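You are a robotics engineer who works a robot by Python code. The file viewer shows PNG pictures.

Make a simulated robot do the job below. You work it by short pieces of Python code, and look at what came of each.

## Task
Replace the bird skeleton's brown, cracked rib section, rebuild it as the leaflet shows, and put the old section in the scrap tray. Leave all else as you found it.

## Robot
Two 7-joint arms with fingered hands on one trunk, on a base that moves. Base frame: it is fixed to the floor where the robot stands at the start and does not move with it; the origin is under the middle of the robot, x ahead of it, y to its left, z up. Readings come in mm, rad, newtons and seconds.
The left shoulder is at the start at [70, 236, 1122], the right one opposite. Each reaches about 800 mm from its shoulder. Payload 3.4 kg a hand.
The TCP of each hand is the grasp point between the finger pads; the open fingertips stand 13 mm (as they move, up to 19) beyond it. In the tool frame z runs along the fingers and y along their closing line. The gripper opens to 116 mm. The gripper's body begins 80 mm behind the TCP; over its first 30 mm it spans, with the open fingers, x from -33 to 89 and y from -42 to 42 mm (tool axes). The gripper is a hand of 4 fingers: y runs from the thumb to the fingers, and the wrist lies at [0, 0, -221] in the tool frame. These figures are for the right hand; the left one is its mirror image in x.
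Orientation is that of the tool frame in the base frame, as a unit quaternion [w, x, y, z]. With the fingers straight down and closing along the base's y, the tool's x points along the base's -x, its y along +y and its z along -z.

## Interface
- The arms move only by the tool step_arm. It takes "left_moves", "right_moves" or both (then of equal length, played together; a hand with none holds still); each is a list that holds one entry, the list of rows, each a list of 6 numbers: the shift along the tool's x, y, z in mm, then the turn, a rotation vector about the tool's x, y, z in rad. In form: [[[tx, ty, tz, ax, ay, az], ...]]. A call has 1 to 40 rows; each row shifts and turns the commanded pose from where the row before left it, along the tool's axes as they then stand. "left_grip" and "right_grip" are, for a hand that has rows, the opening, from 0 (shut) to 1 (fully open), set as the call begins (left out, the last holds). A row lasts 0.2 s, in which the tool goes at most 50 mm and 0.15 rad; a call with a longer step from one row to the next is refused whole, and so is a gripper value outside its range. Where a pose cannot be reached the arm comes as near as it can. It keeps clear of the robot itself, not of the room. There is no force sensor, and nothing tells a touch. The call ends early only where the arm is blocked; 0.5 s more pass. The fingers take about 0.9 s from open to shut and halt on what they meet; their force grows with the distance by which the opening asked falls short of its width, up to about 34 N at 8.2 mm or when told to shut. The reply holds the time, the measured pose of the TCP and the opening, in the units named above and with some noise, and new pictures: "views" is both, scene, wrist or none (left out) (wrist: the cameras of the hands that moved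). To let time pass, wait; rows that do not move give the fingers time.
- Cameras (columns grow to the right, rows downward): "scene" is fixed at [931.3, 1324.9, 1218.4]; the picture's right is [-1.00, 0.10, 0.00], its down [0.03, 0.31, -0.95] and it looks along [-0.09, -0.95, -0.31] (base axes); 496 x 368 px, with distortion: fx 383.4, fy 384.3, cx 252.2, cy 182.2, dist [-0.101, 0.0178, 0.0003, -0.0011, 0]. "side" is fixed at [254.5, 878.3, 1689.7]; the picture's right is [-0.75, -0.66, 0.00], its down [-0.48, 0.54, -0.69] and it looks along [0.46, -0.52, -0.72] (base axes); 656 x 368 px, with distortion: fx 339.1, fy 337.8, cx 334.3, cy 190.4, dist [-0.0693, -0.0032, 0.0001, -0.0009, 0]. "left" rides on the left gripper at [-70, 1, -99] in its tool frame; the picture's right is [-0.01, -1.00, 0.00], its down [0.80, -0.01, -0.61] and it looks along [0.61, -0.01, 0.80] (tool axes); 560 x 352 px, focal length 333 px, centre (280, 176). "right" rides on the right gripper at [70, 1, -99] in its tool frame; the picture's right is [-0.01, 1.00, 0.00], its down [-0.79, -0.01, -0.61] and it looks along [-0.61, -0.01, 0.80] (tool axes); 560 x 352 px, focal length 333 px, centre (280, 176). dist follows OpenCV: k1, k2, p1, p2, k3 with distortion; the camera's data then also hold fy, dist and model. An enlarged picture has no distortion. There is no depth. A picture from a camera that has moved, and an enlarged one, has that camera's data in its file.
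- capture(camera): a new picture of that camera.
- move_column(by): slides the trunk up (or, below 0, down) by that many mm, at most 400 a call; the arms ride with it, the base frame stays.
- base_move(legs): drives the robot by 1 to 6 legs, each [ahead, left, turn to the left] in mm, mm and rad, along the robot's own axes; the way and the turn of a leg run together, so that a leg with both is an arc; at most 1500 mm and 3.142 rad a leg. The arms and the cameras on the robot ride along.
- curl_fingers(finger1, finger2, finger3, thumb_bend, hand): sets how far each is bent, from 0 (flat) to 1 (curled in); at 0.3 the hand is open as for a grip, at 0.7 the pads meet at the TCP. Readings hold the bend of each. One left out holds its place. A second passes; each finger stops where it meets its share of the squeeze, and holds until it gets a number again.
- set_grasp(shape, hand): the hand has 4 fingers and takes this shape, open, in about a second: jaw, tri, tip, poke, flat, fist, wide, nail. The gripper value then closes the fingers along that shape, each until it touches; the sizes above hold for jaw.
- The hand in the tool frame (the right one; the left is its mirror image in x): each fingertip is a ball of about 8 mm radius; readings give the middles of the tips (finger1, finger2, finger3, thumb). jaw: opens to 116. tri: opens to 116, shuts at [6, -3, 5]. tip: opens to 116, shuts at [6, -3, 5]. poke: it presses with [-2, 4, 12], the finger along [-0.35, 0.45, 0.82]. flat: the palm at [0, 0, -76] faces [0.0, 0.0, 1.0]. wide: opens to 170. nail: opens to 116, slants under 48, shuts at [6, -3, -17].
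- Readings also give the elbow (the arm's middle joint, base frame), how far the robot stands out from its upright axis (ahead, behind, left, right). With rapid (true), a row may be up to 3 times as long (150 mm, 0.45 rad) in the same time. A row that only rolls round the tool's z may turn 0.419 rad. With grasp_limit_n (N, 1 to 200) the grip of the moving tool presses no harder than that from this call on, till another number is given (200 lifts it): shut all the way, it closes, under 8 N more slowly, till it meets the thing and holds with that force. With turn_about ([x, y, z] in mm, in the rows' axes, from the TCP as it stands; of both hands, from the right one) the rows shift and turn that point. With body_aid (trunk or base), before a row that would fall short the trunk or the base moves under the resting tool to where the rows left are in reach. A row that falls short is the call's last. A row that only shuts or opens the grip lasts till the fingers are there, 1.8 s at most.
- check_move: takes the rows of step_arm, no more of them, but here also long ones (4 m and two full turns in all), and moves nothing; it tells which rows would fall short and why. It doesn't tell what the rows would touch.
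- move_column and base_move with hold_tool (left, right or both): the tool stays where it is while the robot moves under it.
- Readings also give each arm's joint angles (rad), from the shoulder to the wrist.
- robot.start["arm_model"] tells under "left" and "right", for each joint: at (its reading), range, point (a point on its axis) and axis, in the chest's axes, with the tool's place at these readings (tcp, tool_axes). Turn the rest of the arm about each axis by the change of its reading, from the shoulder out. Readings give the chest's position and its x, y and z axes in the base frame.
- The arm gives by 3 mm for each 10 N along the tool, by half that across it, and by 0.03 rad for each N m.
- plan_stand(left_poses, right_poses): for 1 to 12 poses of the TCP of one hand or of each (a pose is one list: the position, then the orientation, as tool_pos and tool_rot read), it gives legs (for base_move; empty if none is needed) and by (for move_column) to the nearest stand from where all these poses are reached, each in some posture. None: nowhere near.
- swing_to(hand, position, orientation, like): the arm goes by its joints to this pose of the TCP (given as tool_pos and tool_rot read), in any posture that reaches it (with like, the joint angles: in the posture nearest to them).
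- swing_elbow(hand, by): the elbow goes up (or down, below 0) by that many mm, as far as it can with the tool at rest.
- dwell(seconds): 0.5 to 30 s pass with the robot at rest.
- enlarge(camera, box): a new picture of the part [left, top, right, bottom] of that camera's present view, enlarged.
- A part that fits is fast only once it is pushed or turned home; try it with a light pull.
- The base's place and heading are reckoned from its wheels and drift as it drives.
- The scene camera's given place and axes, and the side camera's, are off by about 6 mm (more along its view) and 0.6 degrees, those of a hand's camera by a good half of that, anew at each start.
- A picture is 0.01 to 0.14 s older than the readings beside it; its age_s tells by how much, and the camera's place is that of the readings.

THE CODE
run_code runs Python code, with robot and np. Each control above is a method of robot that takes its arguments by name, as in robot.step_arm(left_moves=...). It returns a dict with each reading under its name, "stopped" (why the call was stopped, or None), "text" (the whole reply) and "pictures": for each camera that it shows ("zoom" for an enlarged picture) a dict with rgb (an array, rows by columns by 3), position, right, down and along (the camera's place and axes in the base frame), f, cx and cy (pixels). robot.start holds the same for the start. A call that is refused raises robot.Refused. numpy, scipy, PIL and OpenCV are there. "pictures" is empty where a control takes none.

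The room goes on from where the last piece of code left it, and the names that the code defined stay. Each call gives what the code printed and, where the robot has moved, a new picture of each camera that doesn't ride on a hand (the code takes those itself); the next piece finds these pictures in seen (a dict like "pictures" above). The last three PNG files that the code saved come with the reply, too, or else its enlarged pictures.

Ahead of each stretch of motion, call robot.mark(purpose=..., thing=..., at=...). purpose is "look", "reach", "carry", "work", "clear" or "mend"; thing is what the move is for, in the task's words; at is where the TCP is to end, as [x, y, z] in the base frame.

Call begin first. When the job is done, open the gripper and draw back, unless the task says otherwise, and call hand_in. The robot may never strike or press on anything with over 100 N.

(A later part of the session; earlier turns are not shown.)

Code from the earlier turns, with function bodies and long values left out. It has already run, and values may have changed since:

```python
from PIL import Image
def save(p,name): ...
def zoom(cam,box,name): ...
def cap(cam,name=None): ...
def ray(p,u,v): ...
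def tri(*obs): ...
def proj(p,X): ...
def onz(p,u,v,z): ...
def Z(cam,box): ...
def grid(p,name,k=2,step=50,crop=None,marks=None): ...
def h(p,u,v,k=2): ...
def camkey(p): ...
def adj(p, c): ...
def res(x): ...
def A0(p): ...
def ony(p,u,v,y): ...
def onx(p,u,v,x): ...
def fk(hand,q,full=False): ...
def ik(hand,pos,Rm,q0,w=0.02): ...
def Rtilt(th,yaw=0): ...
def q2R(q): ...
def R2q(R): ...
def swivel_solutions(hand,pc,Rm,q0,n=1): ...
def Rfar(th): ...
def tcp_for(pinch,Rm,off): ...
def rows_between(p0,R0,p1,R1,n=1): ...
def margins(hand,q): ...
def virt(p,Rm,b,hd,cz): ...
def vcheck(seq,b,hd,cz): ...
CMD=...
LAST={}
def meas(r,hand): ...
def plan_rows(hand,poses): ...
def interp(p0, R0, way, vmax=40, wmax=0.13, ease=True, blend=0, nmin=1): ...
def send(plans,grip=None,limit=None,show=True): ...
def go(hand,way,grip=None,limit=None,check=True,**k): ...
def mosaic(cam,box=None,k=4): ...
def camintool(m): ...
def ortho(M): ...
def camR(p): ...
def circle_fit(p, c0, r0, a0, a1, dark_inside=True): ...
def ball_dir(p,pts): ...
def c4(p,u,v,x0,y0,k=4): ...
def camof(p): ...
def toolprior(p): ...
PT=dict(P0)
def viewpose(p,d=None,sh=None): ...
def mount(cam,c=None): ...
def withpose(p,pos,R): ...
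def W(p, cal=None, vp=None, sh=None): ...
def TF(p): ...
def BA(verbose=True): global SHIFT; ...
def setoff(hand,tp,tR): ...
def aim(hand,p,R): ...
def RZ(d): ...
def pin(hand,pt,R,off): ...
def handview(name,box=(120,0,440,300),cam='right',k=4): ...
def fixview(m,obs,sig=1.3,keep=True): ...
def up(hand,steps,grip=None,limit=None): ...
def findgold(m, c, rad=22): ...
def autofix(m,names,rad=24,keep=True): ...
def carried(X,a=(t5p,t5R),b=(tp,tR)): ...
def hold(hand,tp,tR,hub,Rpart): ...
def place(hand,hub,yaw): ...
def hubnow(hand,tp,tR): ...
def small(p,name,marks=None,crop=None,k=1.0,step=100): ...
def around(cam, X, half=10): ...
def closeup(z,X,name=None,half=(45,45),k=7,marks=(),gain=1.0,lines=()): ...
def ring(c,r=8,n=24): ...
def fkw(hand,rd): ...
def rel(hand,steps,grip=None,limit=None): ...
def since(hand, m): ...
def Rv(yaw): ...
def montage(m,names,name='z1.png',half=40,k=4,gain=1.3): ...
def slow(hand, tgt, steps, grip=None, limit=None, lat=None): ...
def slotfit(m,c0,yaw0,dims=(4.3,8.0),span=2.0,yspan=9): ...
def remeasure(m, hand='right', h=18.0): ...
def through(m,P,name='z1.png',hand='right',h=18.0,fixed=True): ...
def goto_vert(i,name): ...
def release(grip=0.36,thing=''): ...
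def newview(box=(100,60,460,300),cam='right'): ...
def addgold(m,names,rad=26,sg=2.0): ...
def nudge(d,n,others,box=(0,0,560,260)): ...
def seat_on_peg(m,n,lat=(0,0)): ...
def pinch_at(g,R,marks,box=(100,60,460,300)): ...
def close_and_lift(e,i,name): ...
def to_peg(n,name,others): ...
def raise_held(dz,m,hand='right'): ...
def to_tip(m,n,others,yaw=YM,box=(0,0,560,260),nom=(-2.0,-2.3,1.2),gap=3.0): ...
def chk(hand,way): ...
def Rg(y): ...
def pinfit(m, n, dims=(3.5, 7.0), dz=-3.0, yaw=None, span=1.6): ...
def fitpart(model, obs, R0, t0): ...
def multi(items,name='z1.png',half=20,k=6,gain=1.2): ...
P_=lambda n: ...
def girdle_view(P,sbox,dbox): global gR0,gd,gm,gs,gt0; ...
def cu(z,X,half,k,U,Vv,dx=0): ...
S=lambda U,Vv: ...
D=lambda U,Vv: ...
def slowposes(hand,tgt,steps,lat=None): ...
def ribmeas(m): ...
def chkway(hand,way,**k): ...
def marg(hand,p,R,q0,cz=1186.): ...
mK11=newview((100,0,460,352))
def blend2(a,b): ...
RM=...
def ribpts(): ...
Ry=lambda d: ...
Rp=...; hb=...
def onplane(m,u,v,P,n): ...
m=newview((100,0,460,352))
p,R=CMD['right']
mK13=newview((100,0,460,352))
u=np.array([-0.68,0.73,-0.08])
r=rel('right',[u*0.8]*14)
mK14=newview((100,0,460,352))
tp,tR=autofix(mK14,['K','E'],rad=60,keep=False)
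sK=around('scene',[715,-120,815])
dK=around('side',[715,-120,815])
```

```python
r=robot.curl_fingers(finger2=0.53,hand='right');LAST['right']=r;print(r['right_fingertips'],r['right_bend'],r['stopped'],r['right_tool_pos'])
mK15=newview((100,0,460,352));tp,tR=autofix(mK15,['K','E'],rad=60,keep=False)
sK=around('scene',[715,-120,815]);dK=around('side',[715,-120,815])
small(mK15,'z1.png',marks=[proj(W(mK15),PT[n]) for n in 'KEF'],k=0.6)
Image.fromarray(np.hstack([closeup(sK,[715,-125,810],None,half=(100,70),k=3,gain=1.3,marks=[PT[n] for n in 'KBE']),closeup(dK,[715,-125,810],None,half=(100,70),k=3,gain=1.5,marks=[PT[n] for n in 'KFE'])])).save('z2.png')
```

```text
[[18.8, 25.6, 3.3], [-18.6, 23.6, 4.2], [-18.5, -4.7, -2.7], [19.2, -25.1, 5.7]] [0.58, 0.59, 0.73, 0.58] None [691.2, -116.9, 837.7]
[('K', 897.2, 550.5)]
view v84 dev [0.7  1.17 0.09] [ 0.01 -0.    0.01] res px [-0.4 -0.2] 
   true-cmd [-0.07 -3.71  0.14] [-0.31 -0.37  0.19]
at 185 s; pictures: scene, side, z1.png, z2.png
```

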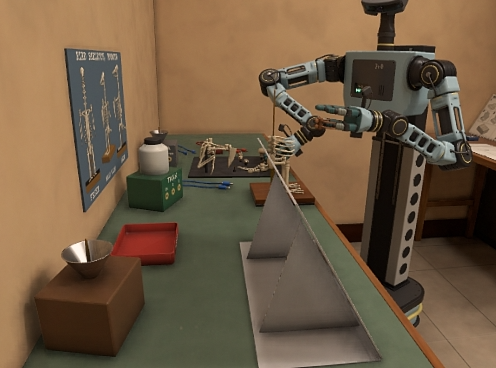

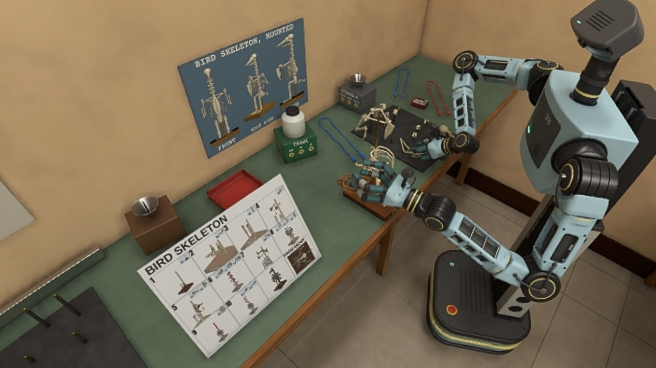

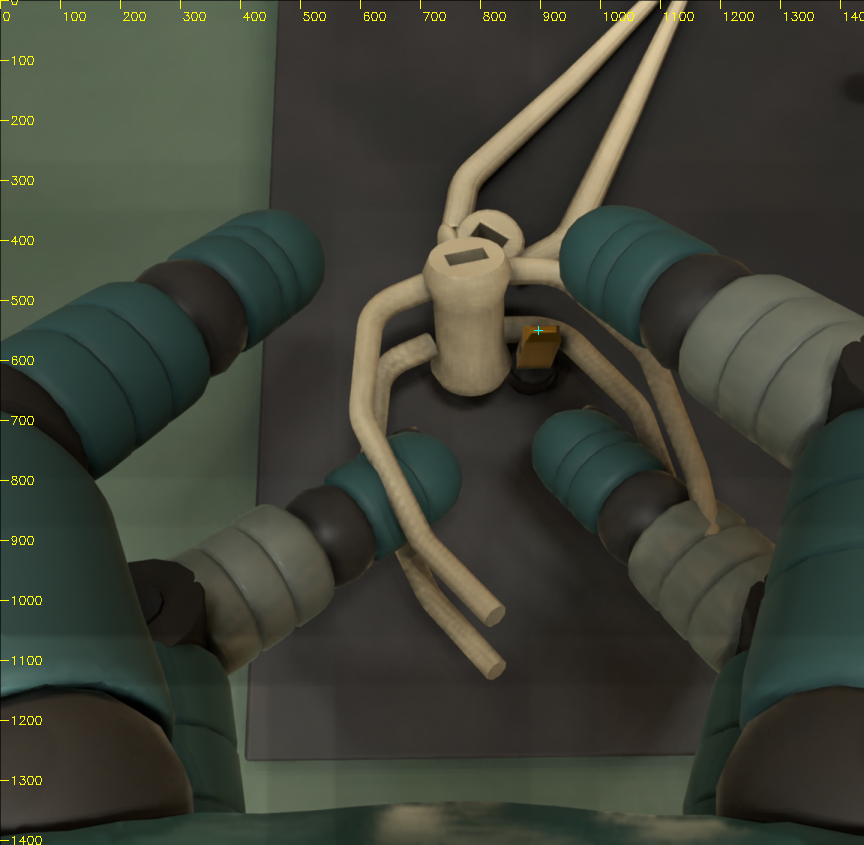

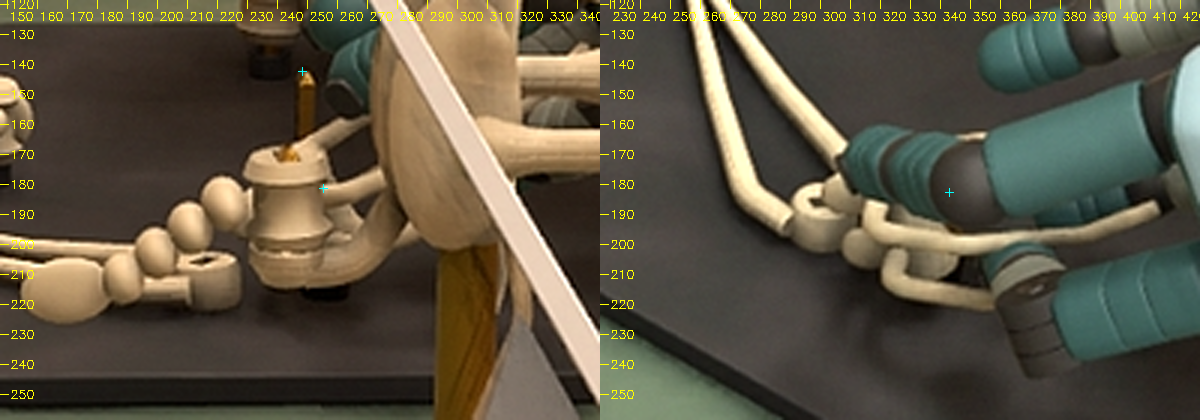

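```python
def kview(tag):
    global sK,dK
    m=newview((100,0,460,352));tp,tR=autofix(m,['K','E'],rad=60,keep=False)
    sK=around('scene',[715,-120,815]);dK=around('side',[715,-120,815])
    small(m,'z1.png',marks=[proj(W(m),PT[n]) for n in 'KEF'],k=0.6)
    Image.fromarray(np.hstack([closeup(sK,[715,-125,810],None,half=(100,70),k=3,gain=1.3,marks=[PT[n] for n in 'KBE']),closeup(dK,[715,-125,810],None,half=(100,70),k=3,gain=1.5,marks=[PT[n] for n in 'KFE'])])).save('z2.png')
    return m
r=robot.curl_fingers(finger2=0.45,finger3=0.62,hand='right');LAST['right']=r;print(r['right_fingertips'],r['right_bend'],r['stopped'],r['right_tool_pos'])
mK16=kview(16)
```

```text
[[18.8, 25.6, 3.3], [-17.9, 25.0, 4.7], [-19.0, -3.9, -2.9], [19.2, -25.1, 5.7]] [0.58, 0.58, 0.74, 0.58] None [691.7, -116.5, 837.9]
[('K', 901.7, 550.4)]
view v85 dev [0.76 1.92 0.07] [ 0.01 -0.    0.01] res px [-0.5 -0.2] 
   true-cmd [-0.13 -3.2   0.37] [-0.29 -0.31  0.29]
at 186 s; pictures: scene, side, z1.png, z2.png
```

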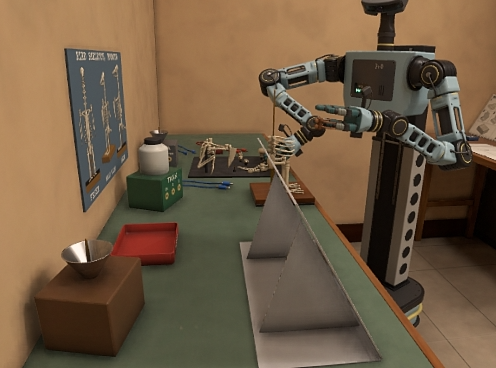

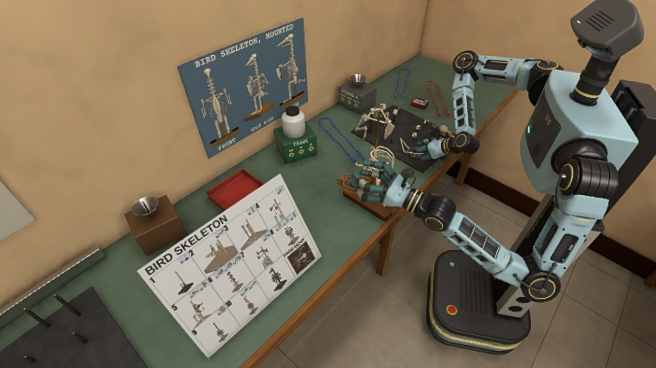

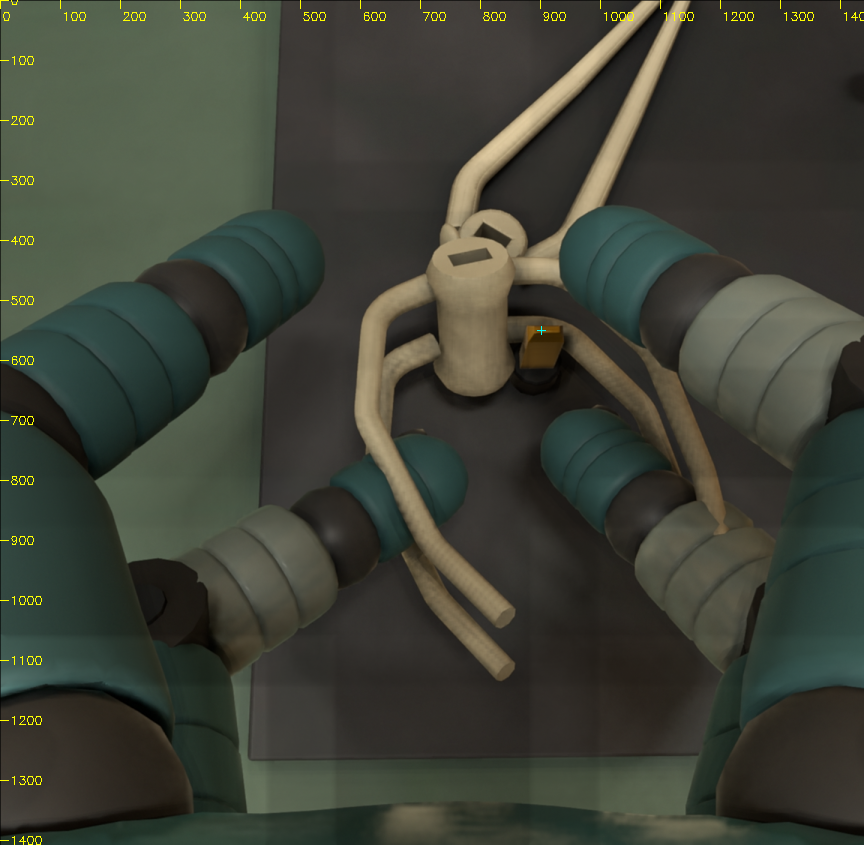

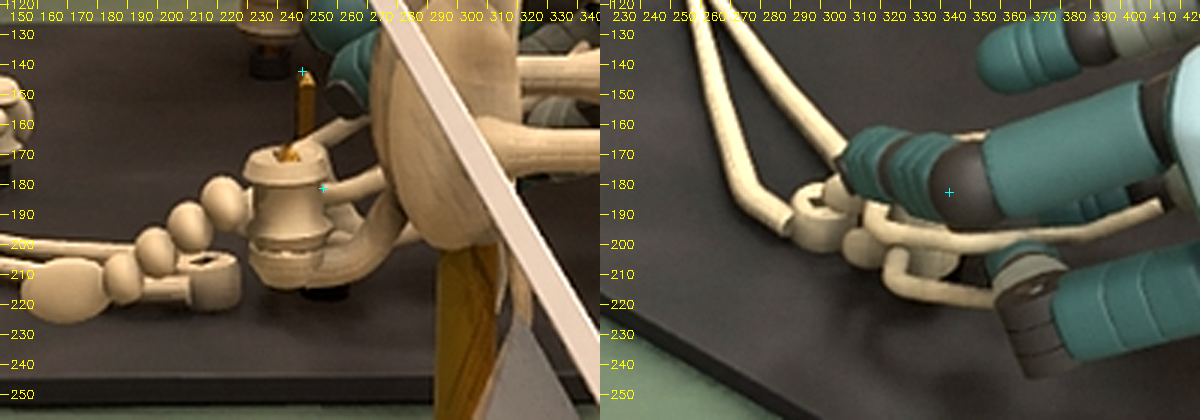

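```python
r=rel('right',[[0,0,0]],limit=200);print(r['right_fingertips'],r['right_bend'])
if r['right_bend'][2]>0.69:
    r=robot.curl_fingers(finger2=0.45,finger3=0.62,hand='right');LAST['right']=r;print(r['right_fingertips'],r['right_bend'],r['stopped'],r['right_tool_pos'])
mK17=kview(17)
```

```text
right t 186.8 n 1 stop None pos [ 691.9 -116.4  837.9] dpos [-0.  -5.3  0.7] drot(deg) [-0.2  -0.36  0.29] gap 35.6 q [ 1.36  0.69 -2.2   2.22 -2.87  1.77  0.81] chest z 1186.1
[[18.8, 25.6, 3.3], [-19.2, 29.0, 5.8], [-19.2, -2.2, -4.0], [19.2, -25.1, 5.7]] [0.58, 0.56, 0.74, 0.58]
[[18.8, 25.6, 3.3], [-19.2, 30.5, 5.6], [-19.6, -1.8, -4.7], [19.2, -25.1, 5.7]] [0.58, 0.54, 0.75, 0.58] None [691.9, -116.3, 837.9]
[('K', 904.3, 552.8)]
view v86 dev [0.83 1.92 0.09] [ 0.01 -0.01  0.01] res px [-0.5 -0.3] 
   true-cmd [ 0.14 -3.02  0.4 ] [-0.15 -0.39  0.36]
at 188 s; pictures: scene, side, z1.png, z2.png
```

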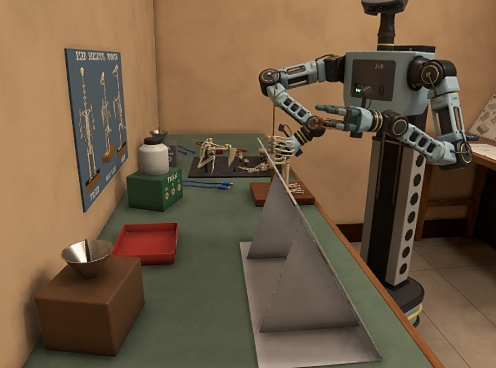

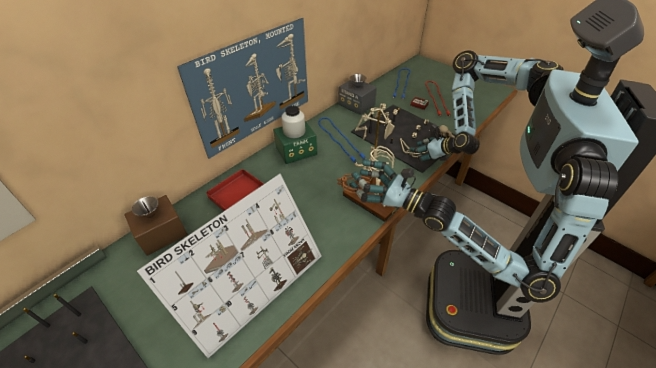

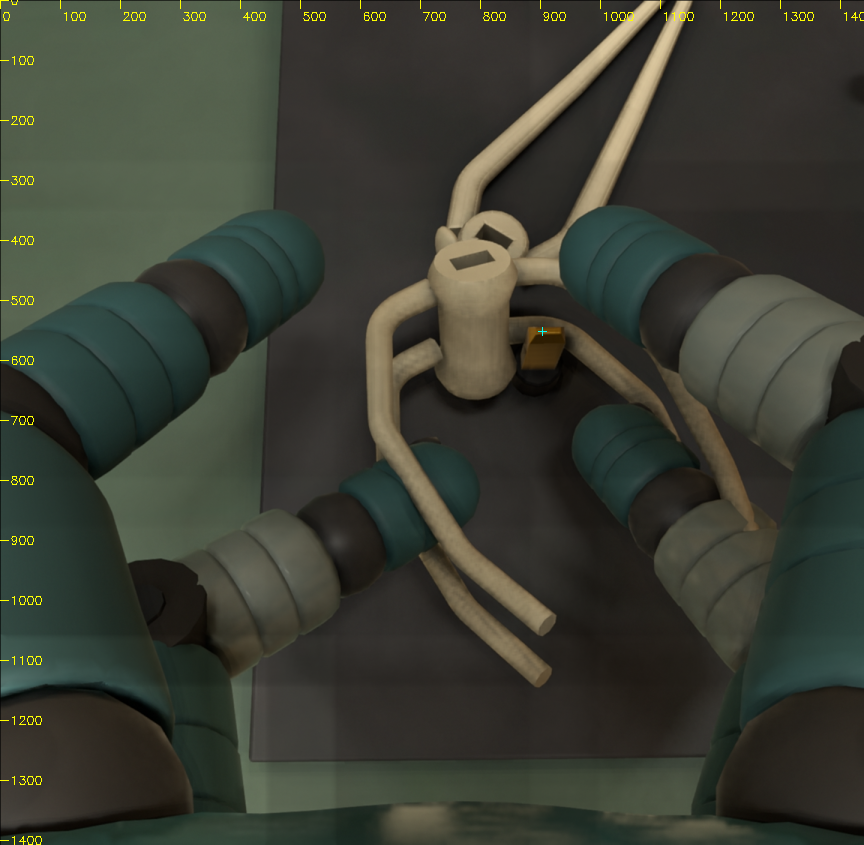

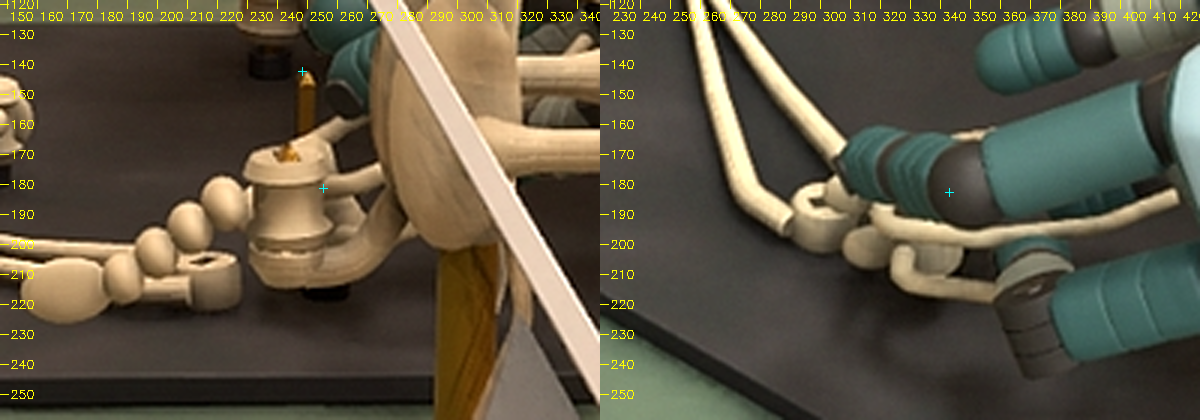

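```python
r=robot.curl_fingers(finger3=0.58,hand='right');LAST['right']=r;print(r['right_fingertips'],r['right_bend'],r['stopped'],r['right_tool_pos'])
mK18=kview(18)
```

```text
[[18.8, 25.6, 3.3], [-18.4, 33.4, 7.1], [-19.2, -1.5, -4.6], [19.2, -25.1, 5.7]] [0.58, 0.53, 0.76, 0.58] None [691.6, -113.6, 838.3]
[('K', 906.4, 550.8)]
view v87 dev [ 0.07  0.33 -0.03] [ 0. -0.  0.] res px [-0.1 -0. ] 
   true-cmd [-0.19 -2.68  0.76] [-0.1  -0.35  0.39]
at 189 s; pictures: scene, side, z1.png, z2.png
```

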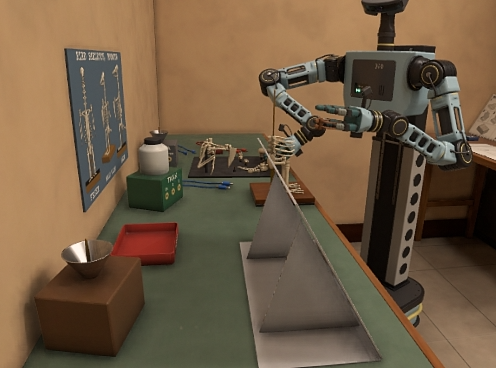

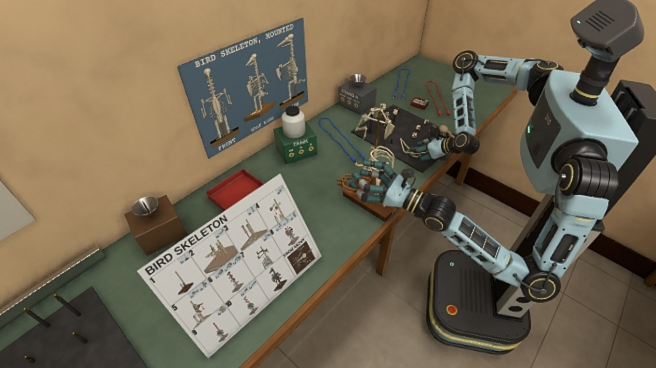

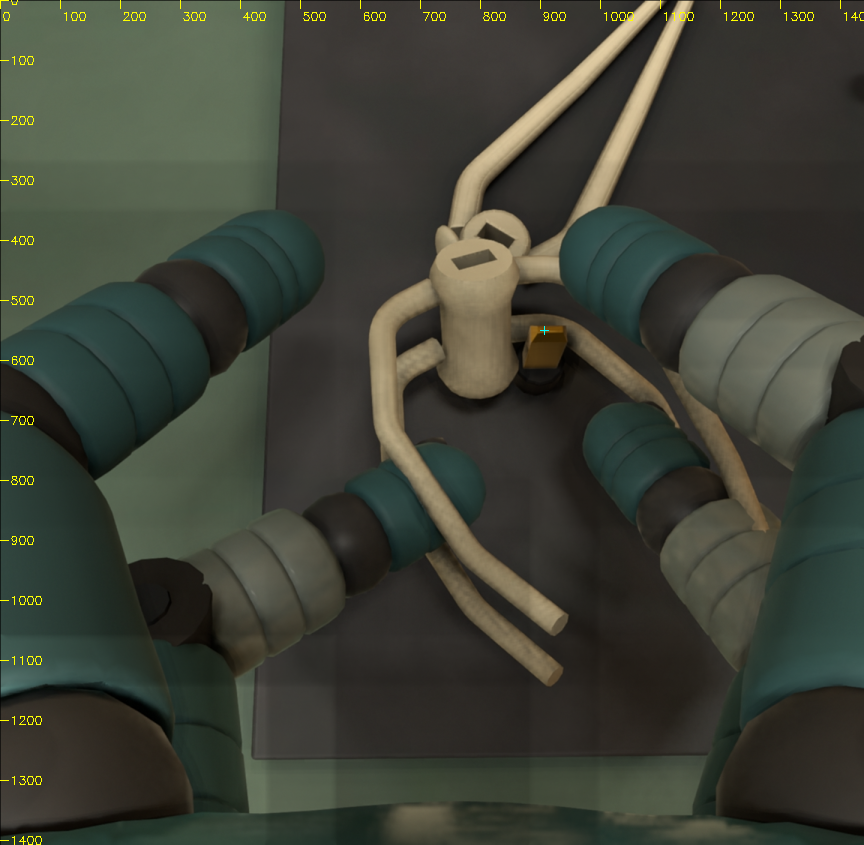

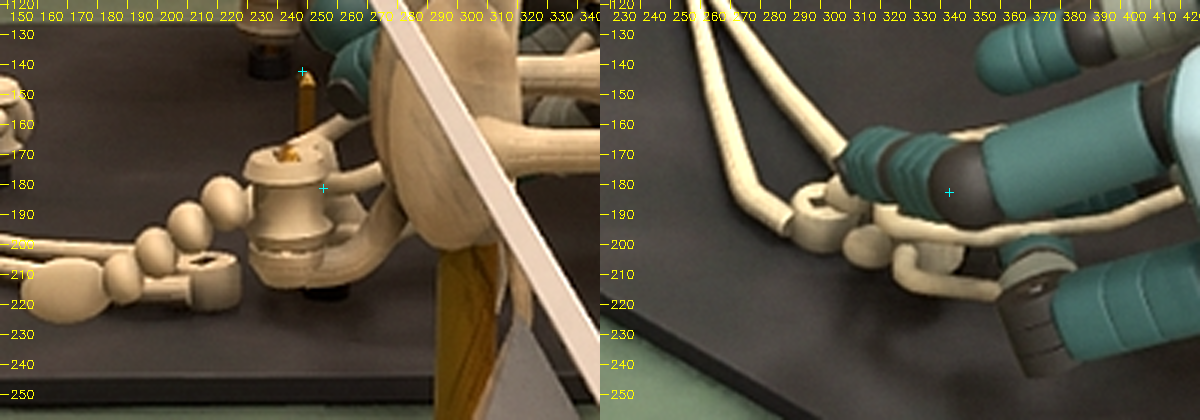

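```python
r=robot.dwell(seconds=3);LAST['right']=r;print(r['right_fingertips'],r['right_bend'],r['stopped'],r['right_tool_pos'])
mK19=kview(19)
```

```text
[[18.8, 25.6, 3.3], [-18.4, 33.4, 7.1], [-19.2, -1.5, -4.6], [19.2, -25.1, 5.7]] [0.58, 0.53, 0.75, 0.58] None [691.5, -113.6, 838.3]
[('K', 905.6, 550.1)]
view v88 dev [ 0.05  0.32 -0.03] [ 0. -0.  0.] res px [-0.1 -0. ] 
   true-cmd [-0.29 -2.72  0.8 ] [-0.17 -0.34  0.35]
at 192 s; pictures: scene, side, z1.png, z2.png
```

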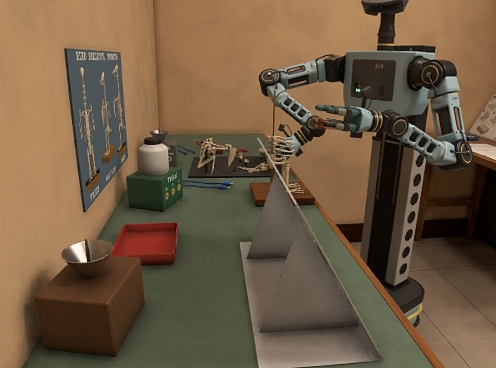

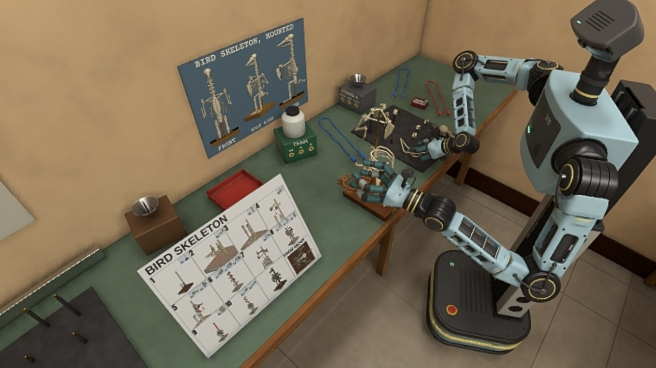

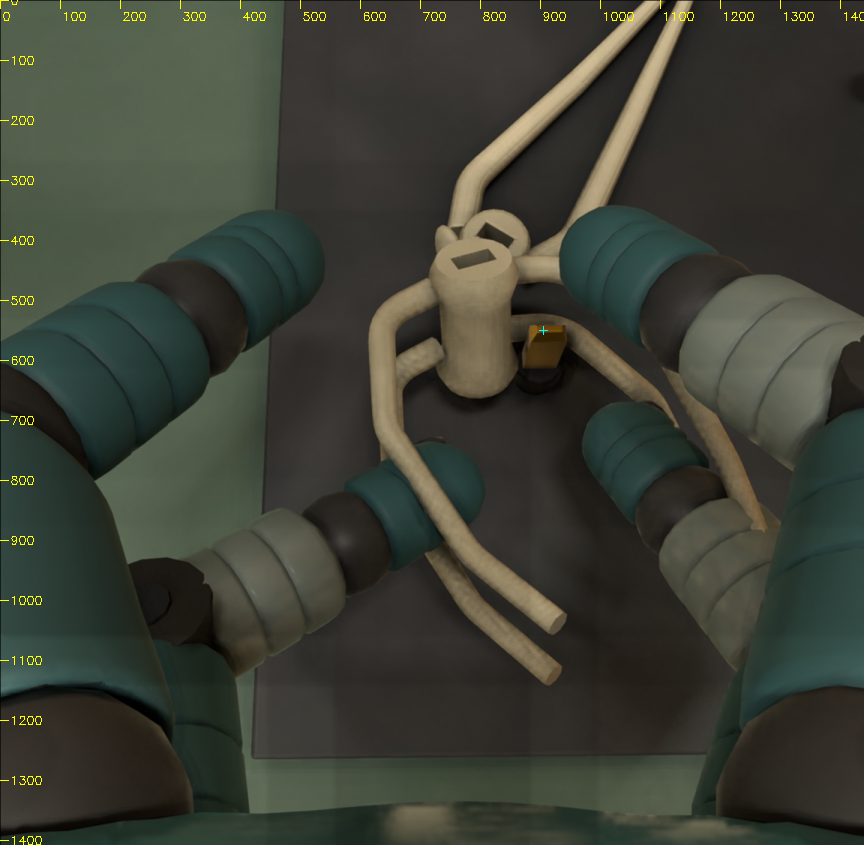

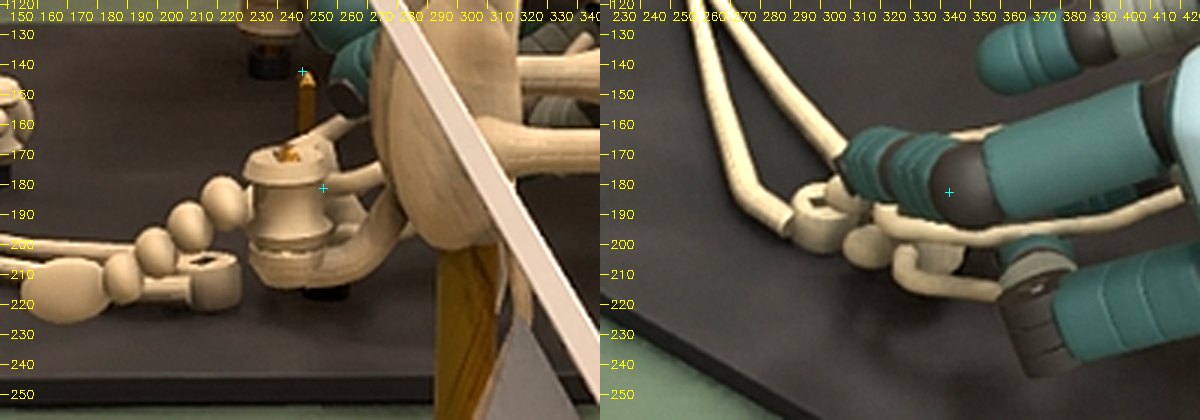

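```python
r=rel('right',[[0,0,0]],grip=0.54);print(r['right_fingertips'],r['right_bend'])
mK20=kview(20)
```

```text
right t 197.1 n 1 stop None pos [ 690.7 -115.4  837.2] dpos [-1.2 -4.3  0. ] drot(deg) [-0.35 -0.36  0.09] gap 51.2 q [ 1.36  0.68 -2.19  2.22 -2.86  1.77  0.81] chest z 1186.1
[[18.9, 38.8, 4.2], [-19.4, 25.6, 4.1], [-19.5, -7.0, -3.0], [19.4, -38.9, 5.0]] [0.49, 0.58, 0.72, 0.49]
[('K', 880.2, 558.4)]
view v89 dev [ 1.29 -0.79  0.49] [-0.01 -0.01  0.  ] res px [ 0.2 -0.4] 
   true-cmd [ 0.7  -5.65  0.25] [-0.38 -0.39  0.14]
at 202 s; pictures: scene, side, z1.png, z2.png
```

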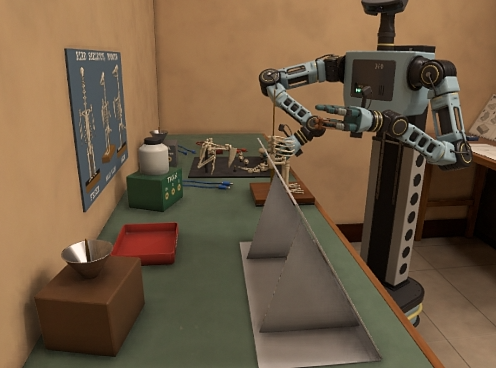

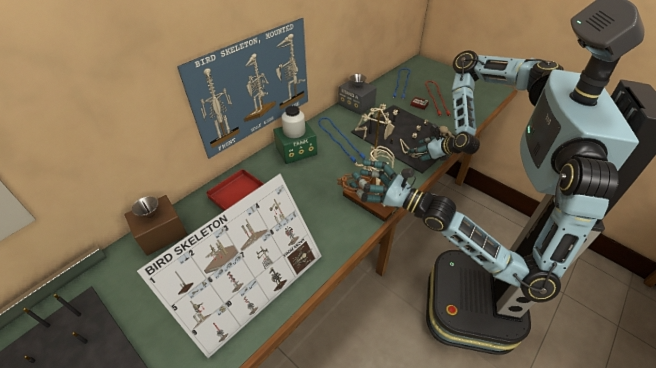

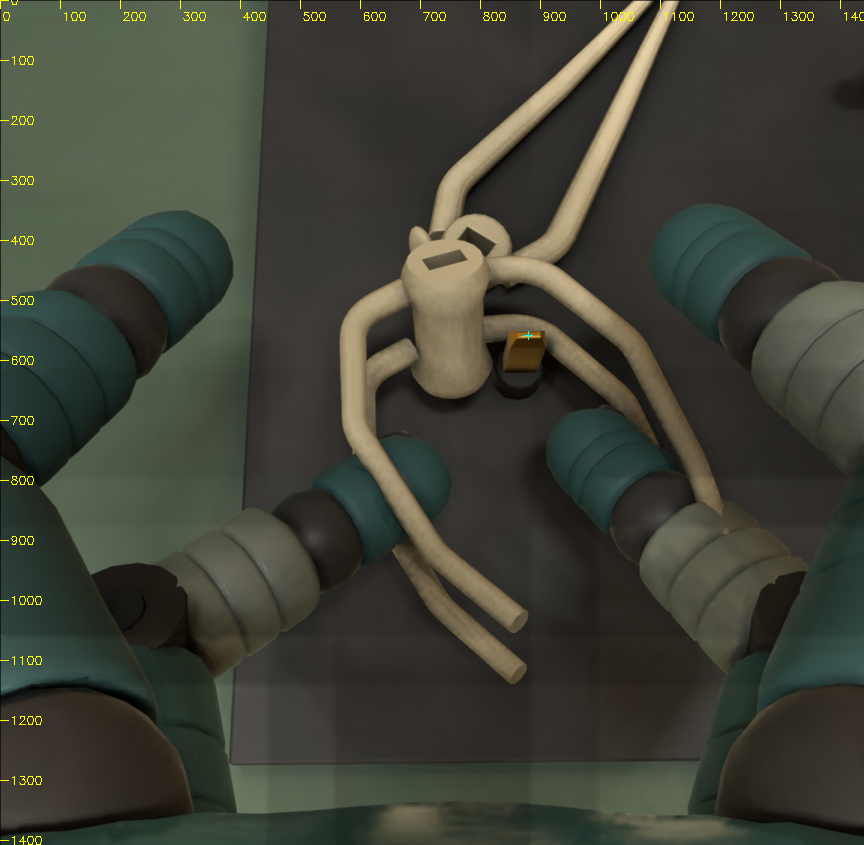

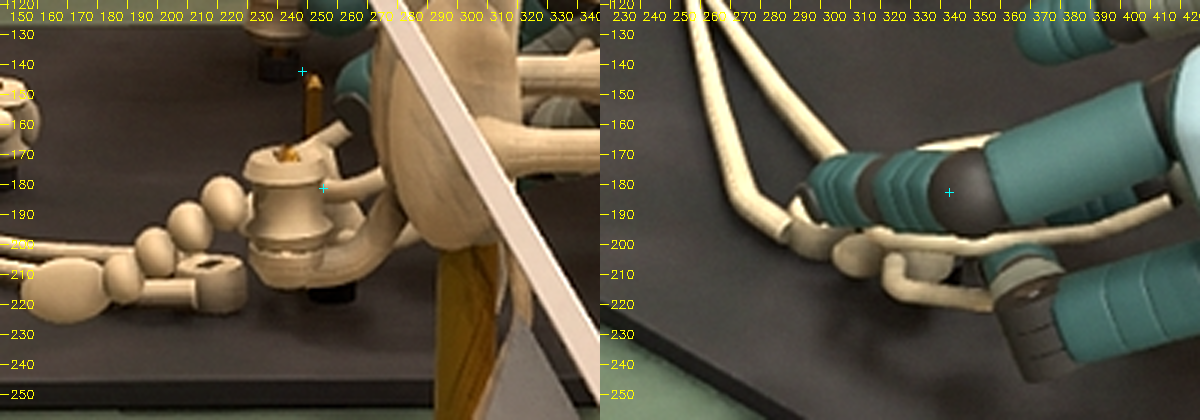

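```python
r=rel('right',[[1,-1.5,1],[1,-1.5,3],[0,0,4],[0,0,5],[0,0,5],[0,0,4],[0,0,2]]);print(r['right_fingertips'],r['right_bend'])
mK21=kview(21)
```

```text
right t 205.4 n 7 stop None pos [ 691.1 -116.3  861. ] dpos [-2.8 -2.2 -0.2] drot(deg) [-0.08 -0.11  0.34] gap 51.2 q [ 1.41  0.73 -2.17  2.28 -2.83  1.78  0.78] chest z 1186.8
[[18.9, 38.8, 4.2], [-19.4, 25.6, 4.1], [-19.5, -7.0, -3.0], [19.4, -38.9, 5.0]] [0.49, 0.58, 0.72, 0.49]
[('K', 861.0, 625.0)]
view v90 dev [ 2.15 -0.12  0.41] [-0.   -0.02  0.  ] res px [ 0.  -0.6] 
   true-cmd [-0.97 -2.95  0.23] [-0.1  -0.14  0.35]
at 210 s; pictures: scene, side, z1.png, z2.png
```

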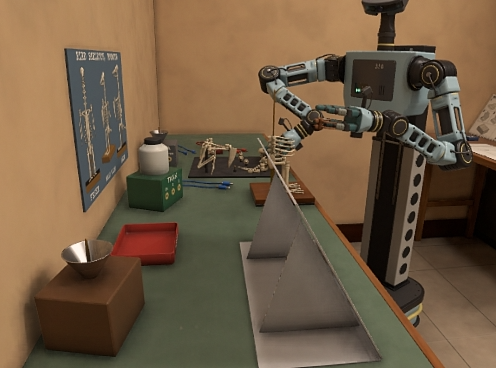

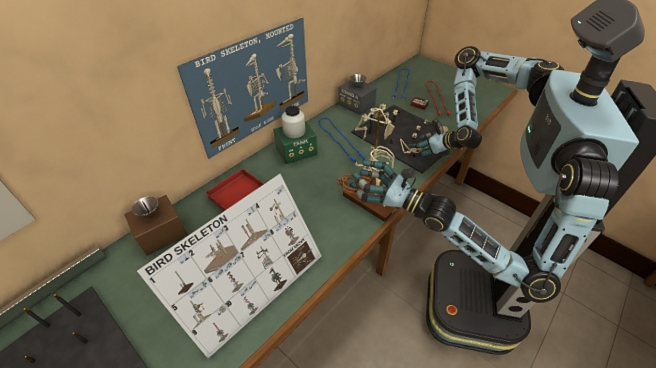

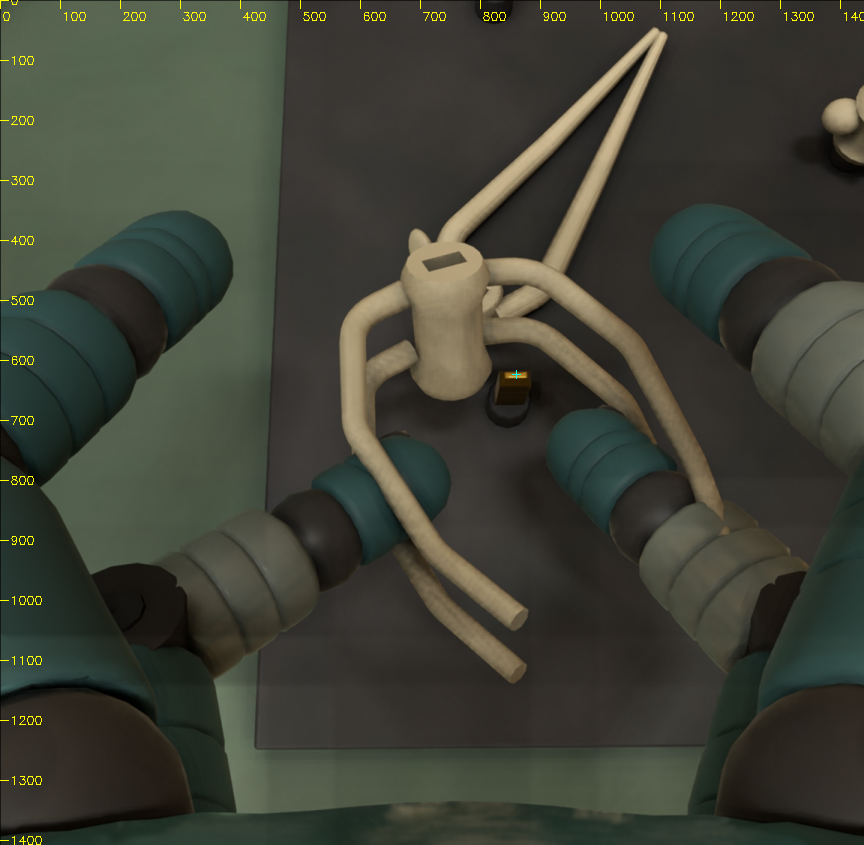

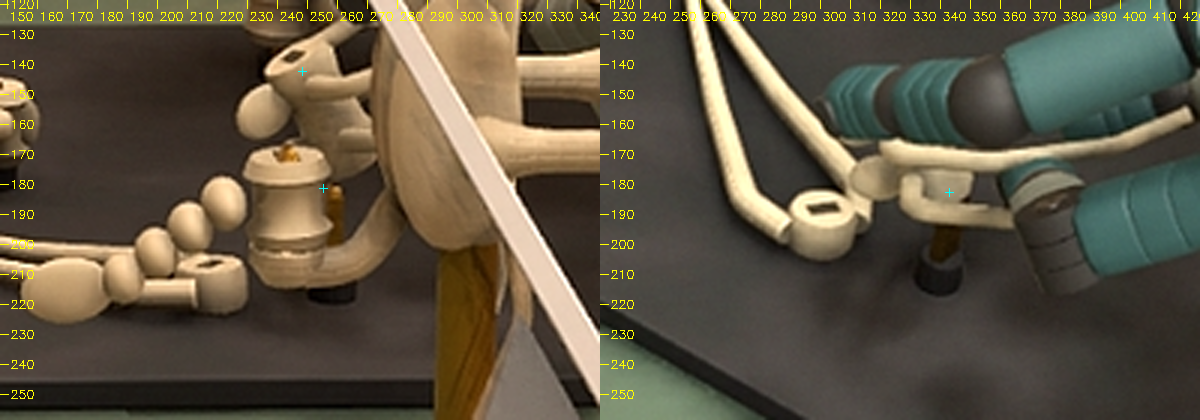

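```python
r=rel('right',[[0,0,0]],grip=1.0);print(r['right_fingertips'],r['right_bend'])
m=newview((0,0,560,352));mK22=m
sK=around('scene',[715,-120,825]);dK=around('side',[715,-120,825])
small(m,'z1.png',k=0.5)
Image.fromarray(np.hstack([closeup(sK,[715,-125,820],None,half=(100,70),k=3,gain=1.3,marks=[PT[n] for n in 'KBE']),closeup(dK,[715,-125,820],None,half=(100,70),k=3,gain=1.5,marks=[PT[n] for n in 'KFE'])])).save('z2.png')
```

```text
right t 216.9 n 1 stop None pos [ 691.1 -116.3  860.9] dpos [-2.8 -2.2 -0.3] drot(deg) [-0.08 -0.11  0.34] gap 75.1 q [ 1.41  0.73 -2.17  2.28 -2.83  1.79  0.78] chest z 1186.8
[[19.2, 65.9, 4.3], [-19.4, 25.5, 11.0], [-18.0, -8.0, 5.5], [17.6, -66.3, 4.4]] [0.3, 0.56, 0.7, 0.31]
at 245 s; pictures: scene, side, z1.png, z2.png
```

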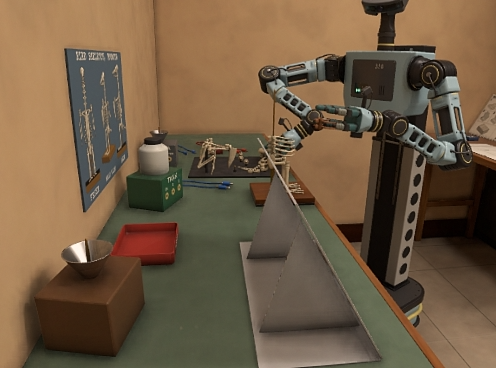

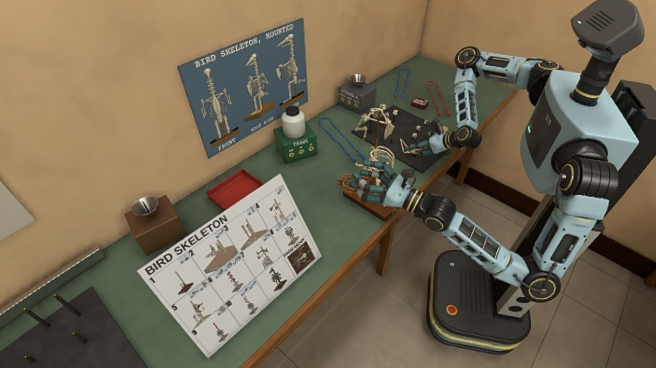

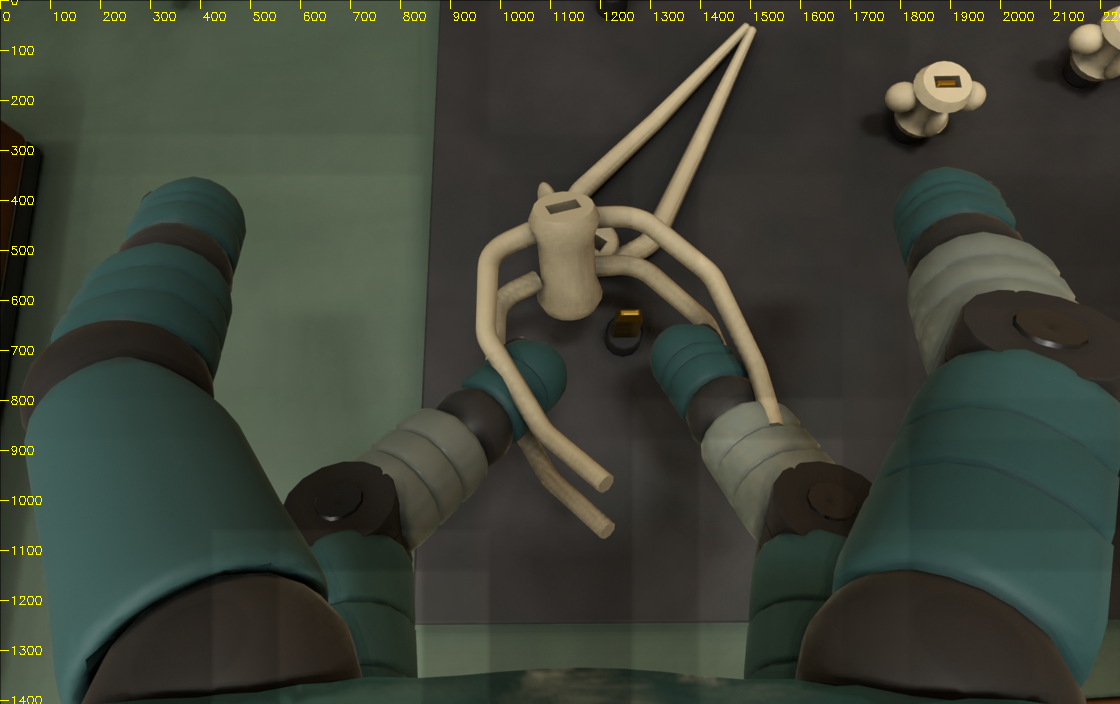

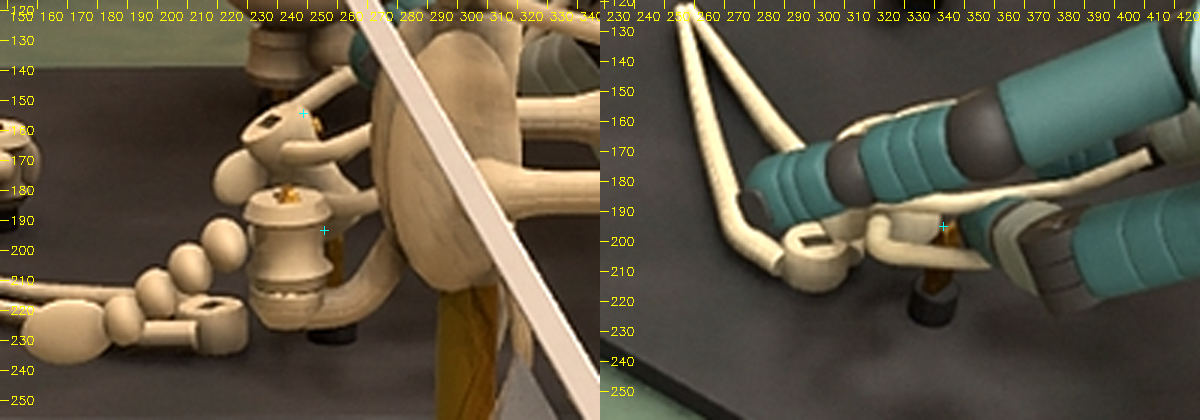

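```python
RM.update(aL=np.array([-27,25.8,18.3]),aR=np.array([-27,-25.8,18.3]),kL=np.array([-52.3,22.6,15.0]),kR=np.array([-52.3,-22.6,15.0]),cL=np.array([-2,19.3,21.7]),cR=np.array([-2,-19.3,21.7]))
RIB=np.array([[1,8,22],[-2,19.3,21.7],[-27,25.8,18.3],[-52.3,22.6,15.0],[-66.2,16.2,13.0]])
tp,tR=viewpose(mK22)
Rp,hb=fitpart(RM,[('top',mK22,1128,412),('UL',mK22,1206,964),('LL',mK22,1210,1058),('aL',mK22,972,670),('aR',mK22,1432,556),('top',sK,233.3,156.7)],RZ(20)@Ry(35),np.array([708,-120,822.]))
for n in ['top','bot','blL','blU','LL','LR']: print(n,(hb+Rp@RM[n]).round(1))
print('tips in part',np.round([Rp.T@(tp+tR@np.array(t)-hb) for t in r['right_fingertips']],1));print('part in tool\n',tR.T@Rp,tR.T@(hb-tp))
P=hb+ribpts()@Rp.T
small(mK22,'z1.png',marks=[proj(W(mK22),x) for x in P],crop=(780,340,1700,1150),k=1.0)
p,R=CMD['right']
chk('right',[(p+[5,30,15],R),(p+[22,110,10],R),(p+[22,116,-30],R),(p+[22,116,-48],R)])
```

```text
res [-1.3 -0.1  0.4  0.5 -1.9 -0.1  3.  -1.1  0.1 -1.4  5.9  1.3] t [ 708.63 -118.08  818.8 ] rot [ 4.53 33.68 15.25]
top [ 724.1 -118.   841.9]
bot [ 708.6 -118.1  818.8]
blL [ 723.6 -114.6  819. ]
blU [ 731.4 -114.6  830.6]
LL [ 651.7 -120.3  855.8]
LR [ 659.  -151.5  851. ]
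tips in part [[-52.4 -53.6  41.2]
 [-35.3 -15.1   3.8]
 [-29.8  18.3   6.9]
 [-10.4  71.7  44.8]]
part in tool
 [[ 0.05 -0.06  1.  ]
 [-0.32 -0.95 -0.04]
 [ 0.95 -0.31 -0.07]] [-22.2    0.1   39.94]
every row is in reach
at 247 s; pictures: scene, side, z1.png
```

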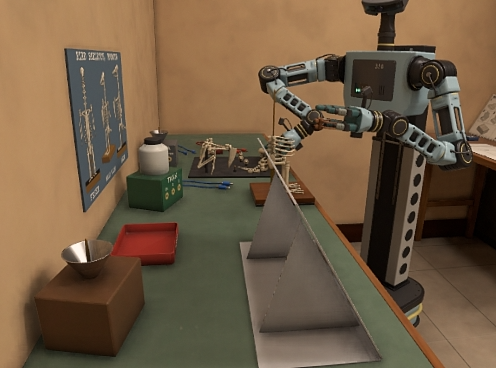

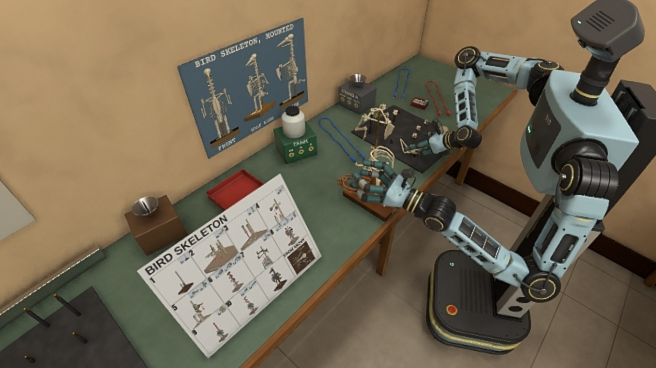

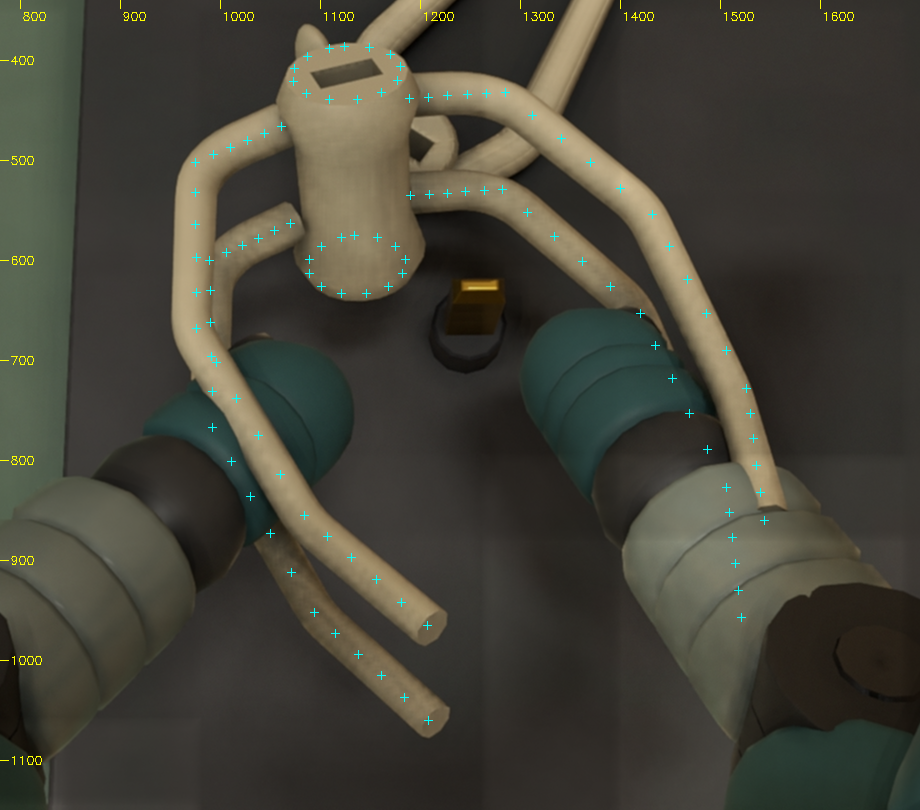

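```python
r=rel('right',[[0,0,0]],grip=0.0);print(r['right_fingertips'],r['right_bend'])
def wview(box=(60,40,500,330)):
    global sK,dK
    m=newview(box);g=CMD['right'][0]+CMD['right'][1]@np.array([-19,0,30])
    sK=around('scene',g);dK=around('side',g)
    small(m,'z1.png',k=0.6)
    Image.fromarray(np.hstack([closeup(sK,g,None,half=(100,70),k=3,gain=1.3),closeup(dK,g,None,half=(100,70),k=3,gain=1.5)])).save('z2.png');return m
mK23=wview()
```

```text
right t 253.7 n 1 stop None pos [ 691.1 -116.3  860.9] dpos [-2.8 -2.2 -0.3] drot(deg) [-0.08 -0.11  0.34] gap 0.2 q [ 1.41  0.73 -2.17  2.28 -2.83  1.79  0.78] chest z 1186.8
[[19.0, 9.8, 6.5], [-19.5, 7.1, 5.9], [-18.5, -7.6, 6.5], [18.4, -5.1, 5.5]] [0.69, 0.7, 0.7, 0.7]
at 254 s; pictures: scene, side, z1.png, z2.png
```

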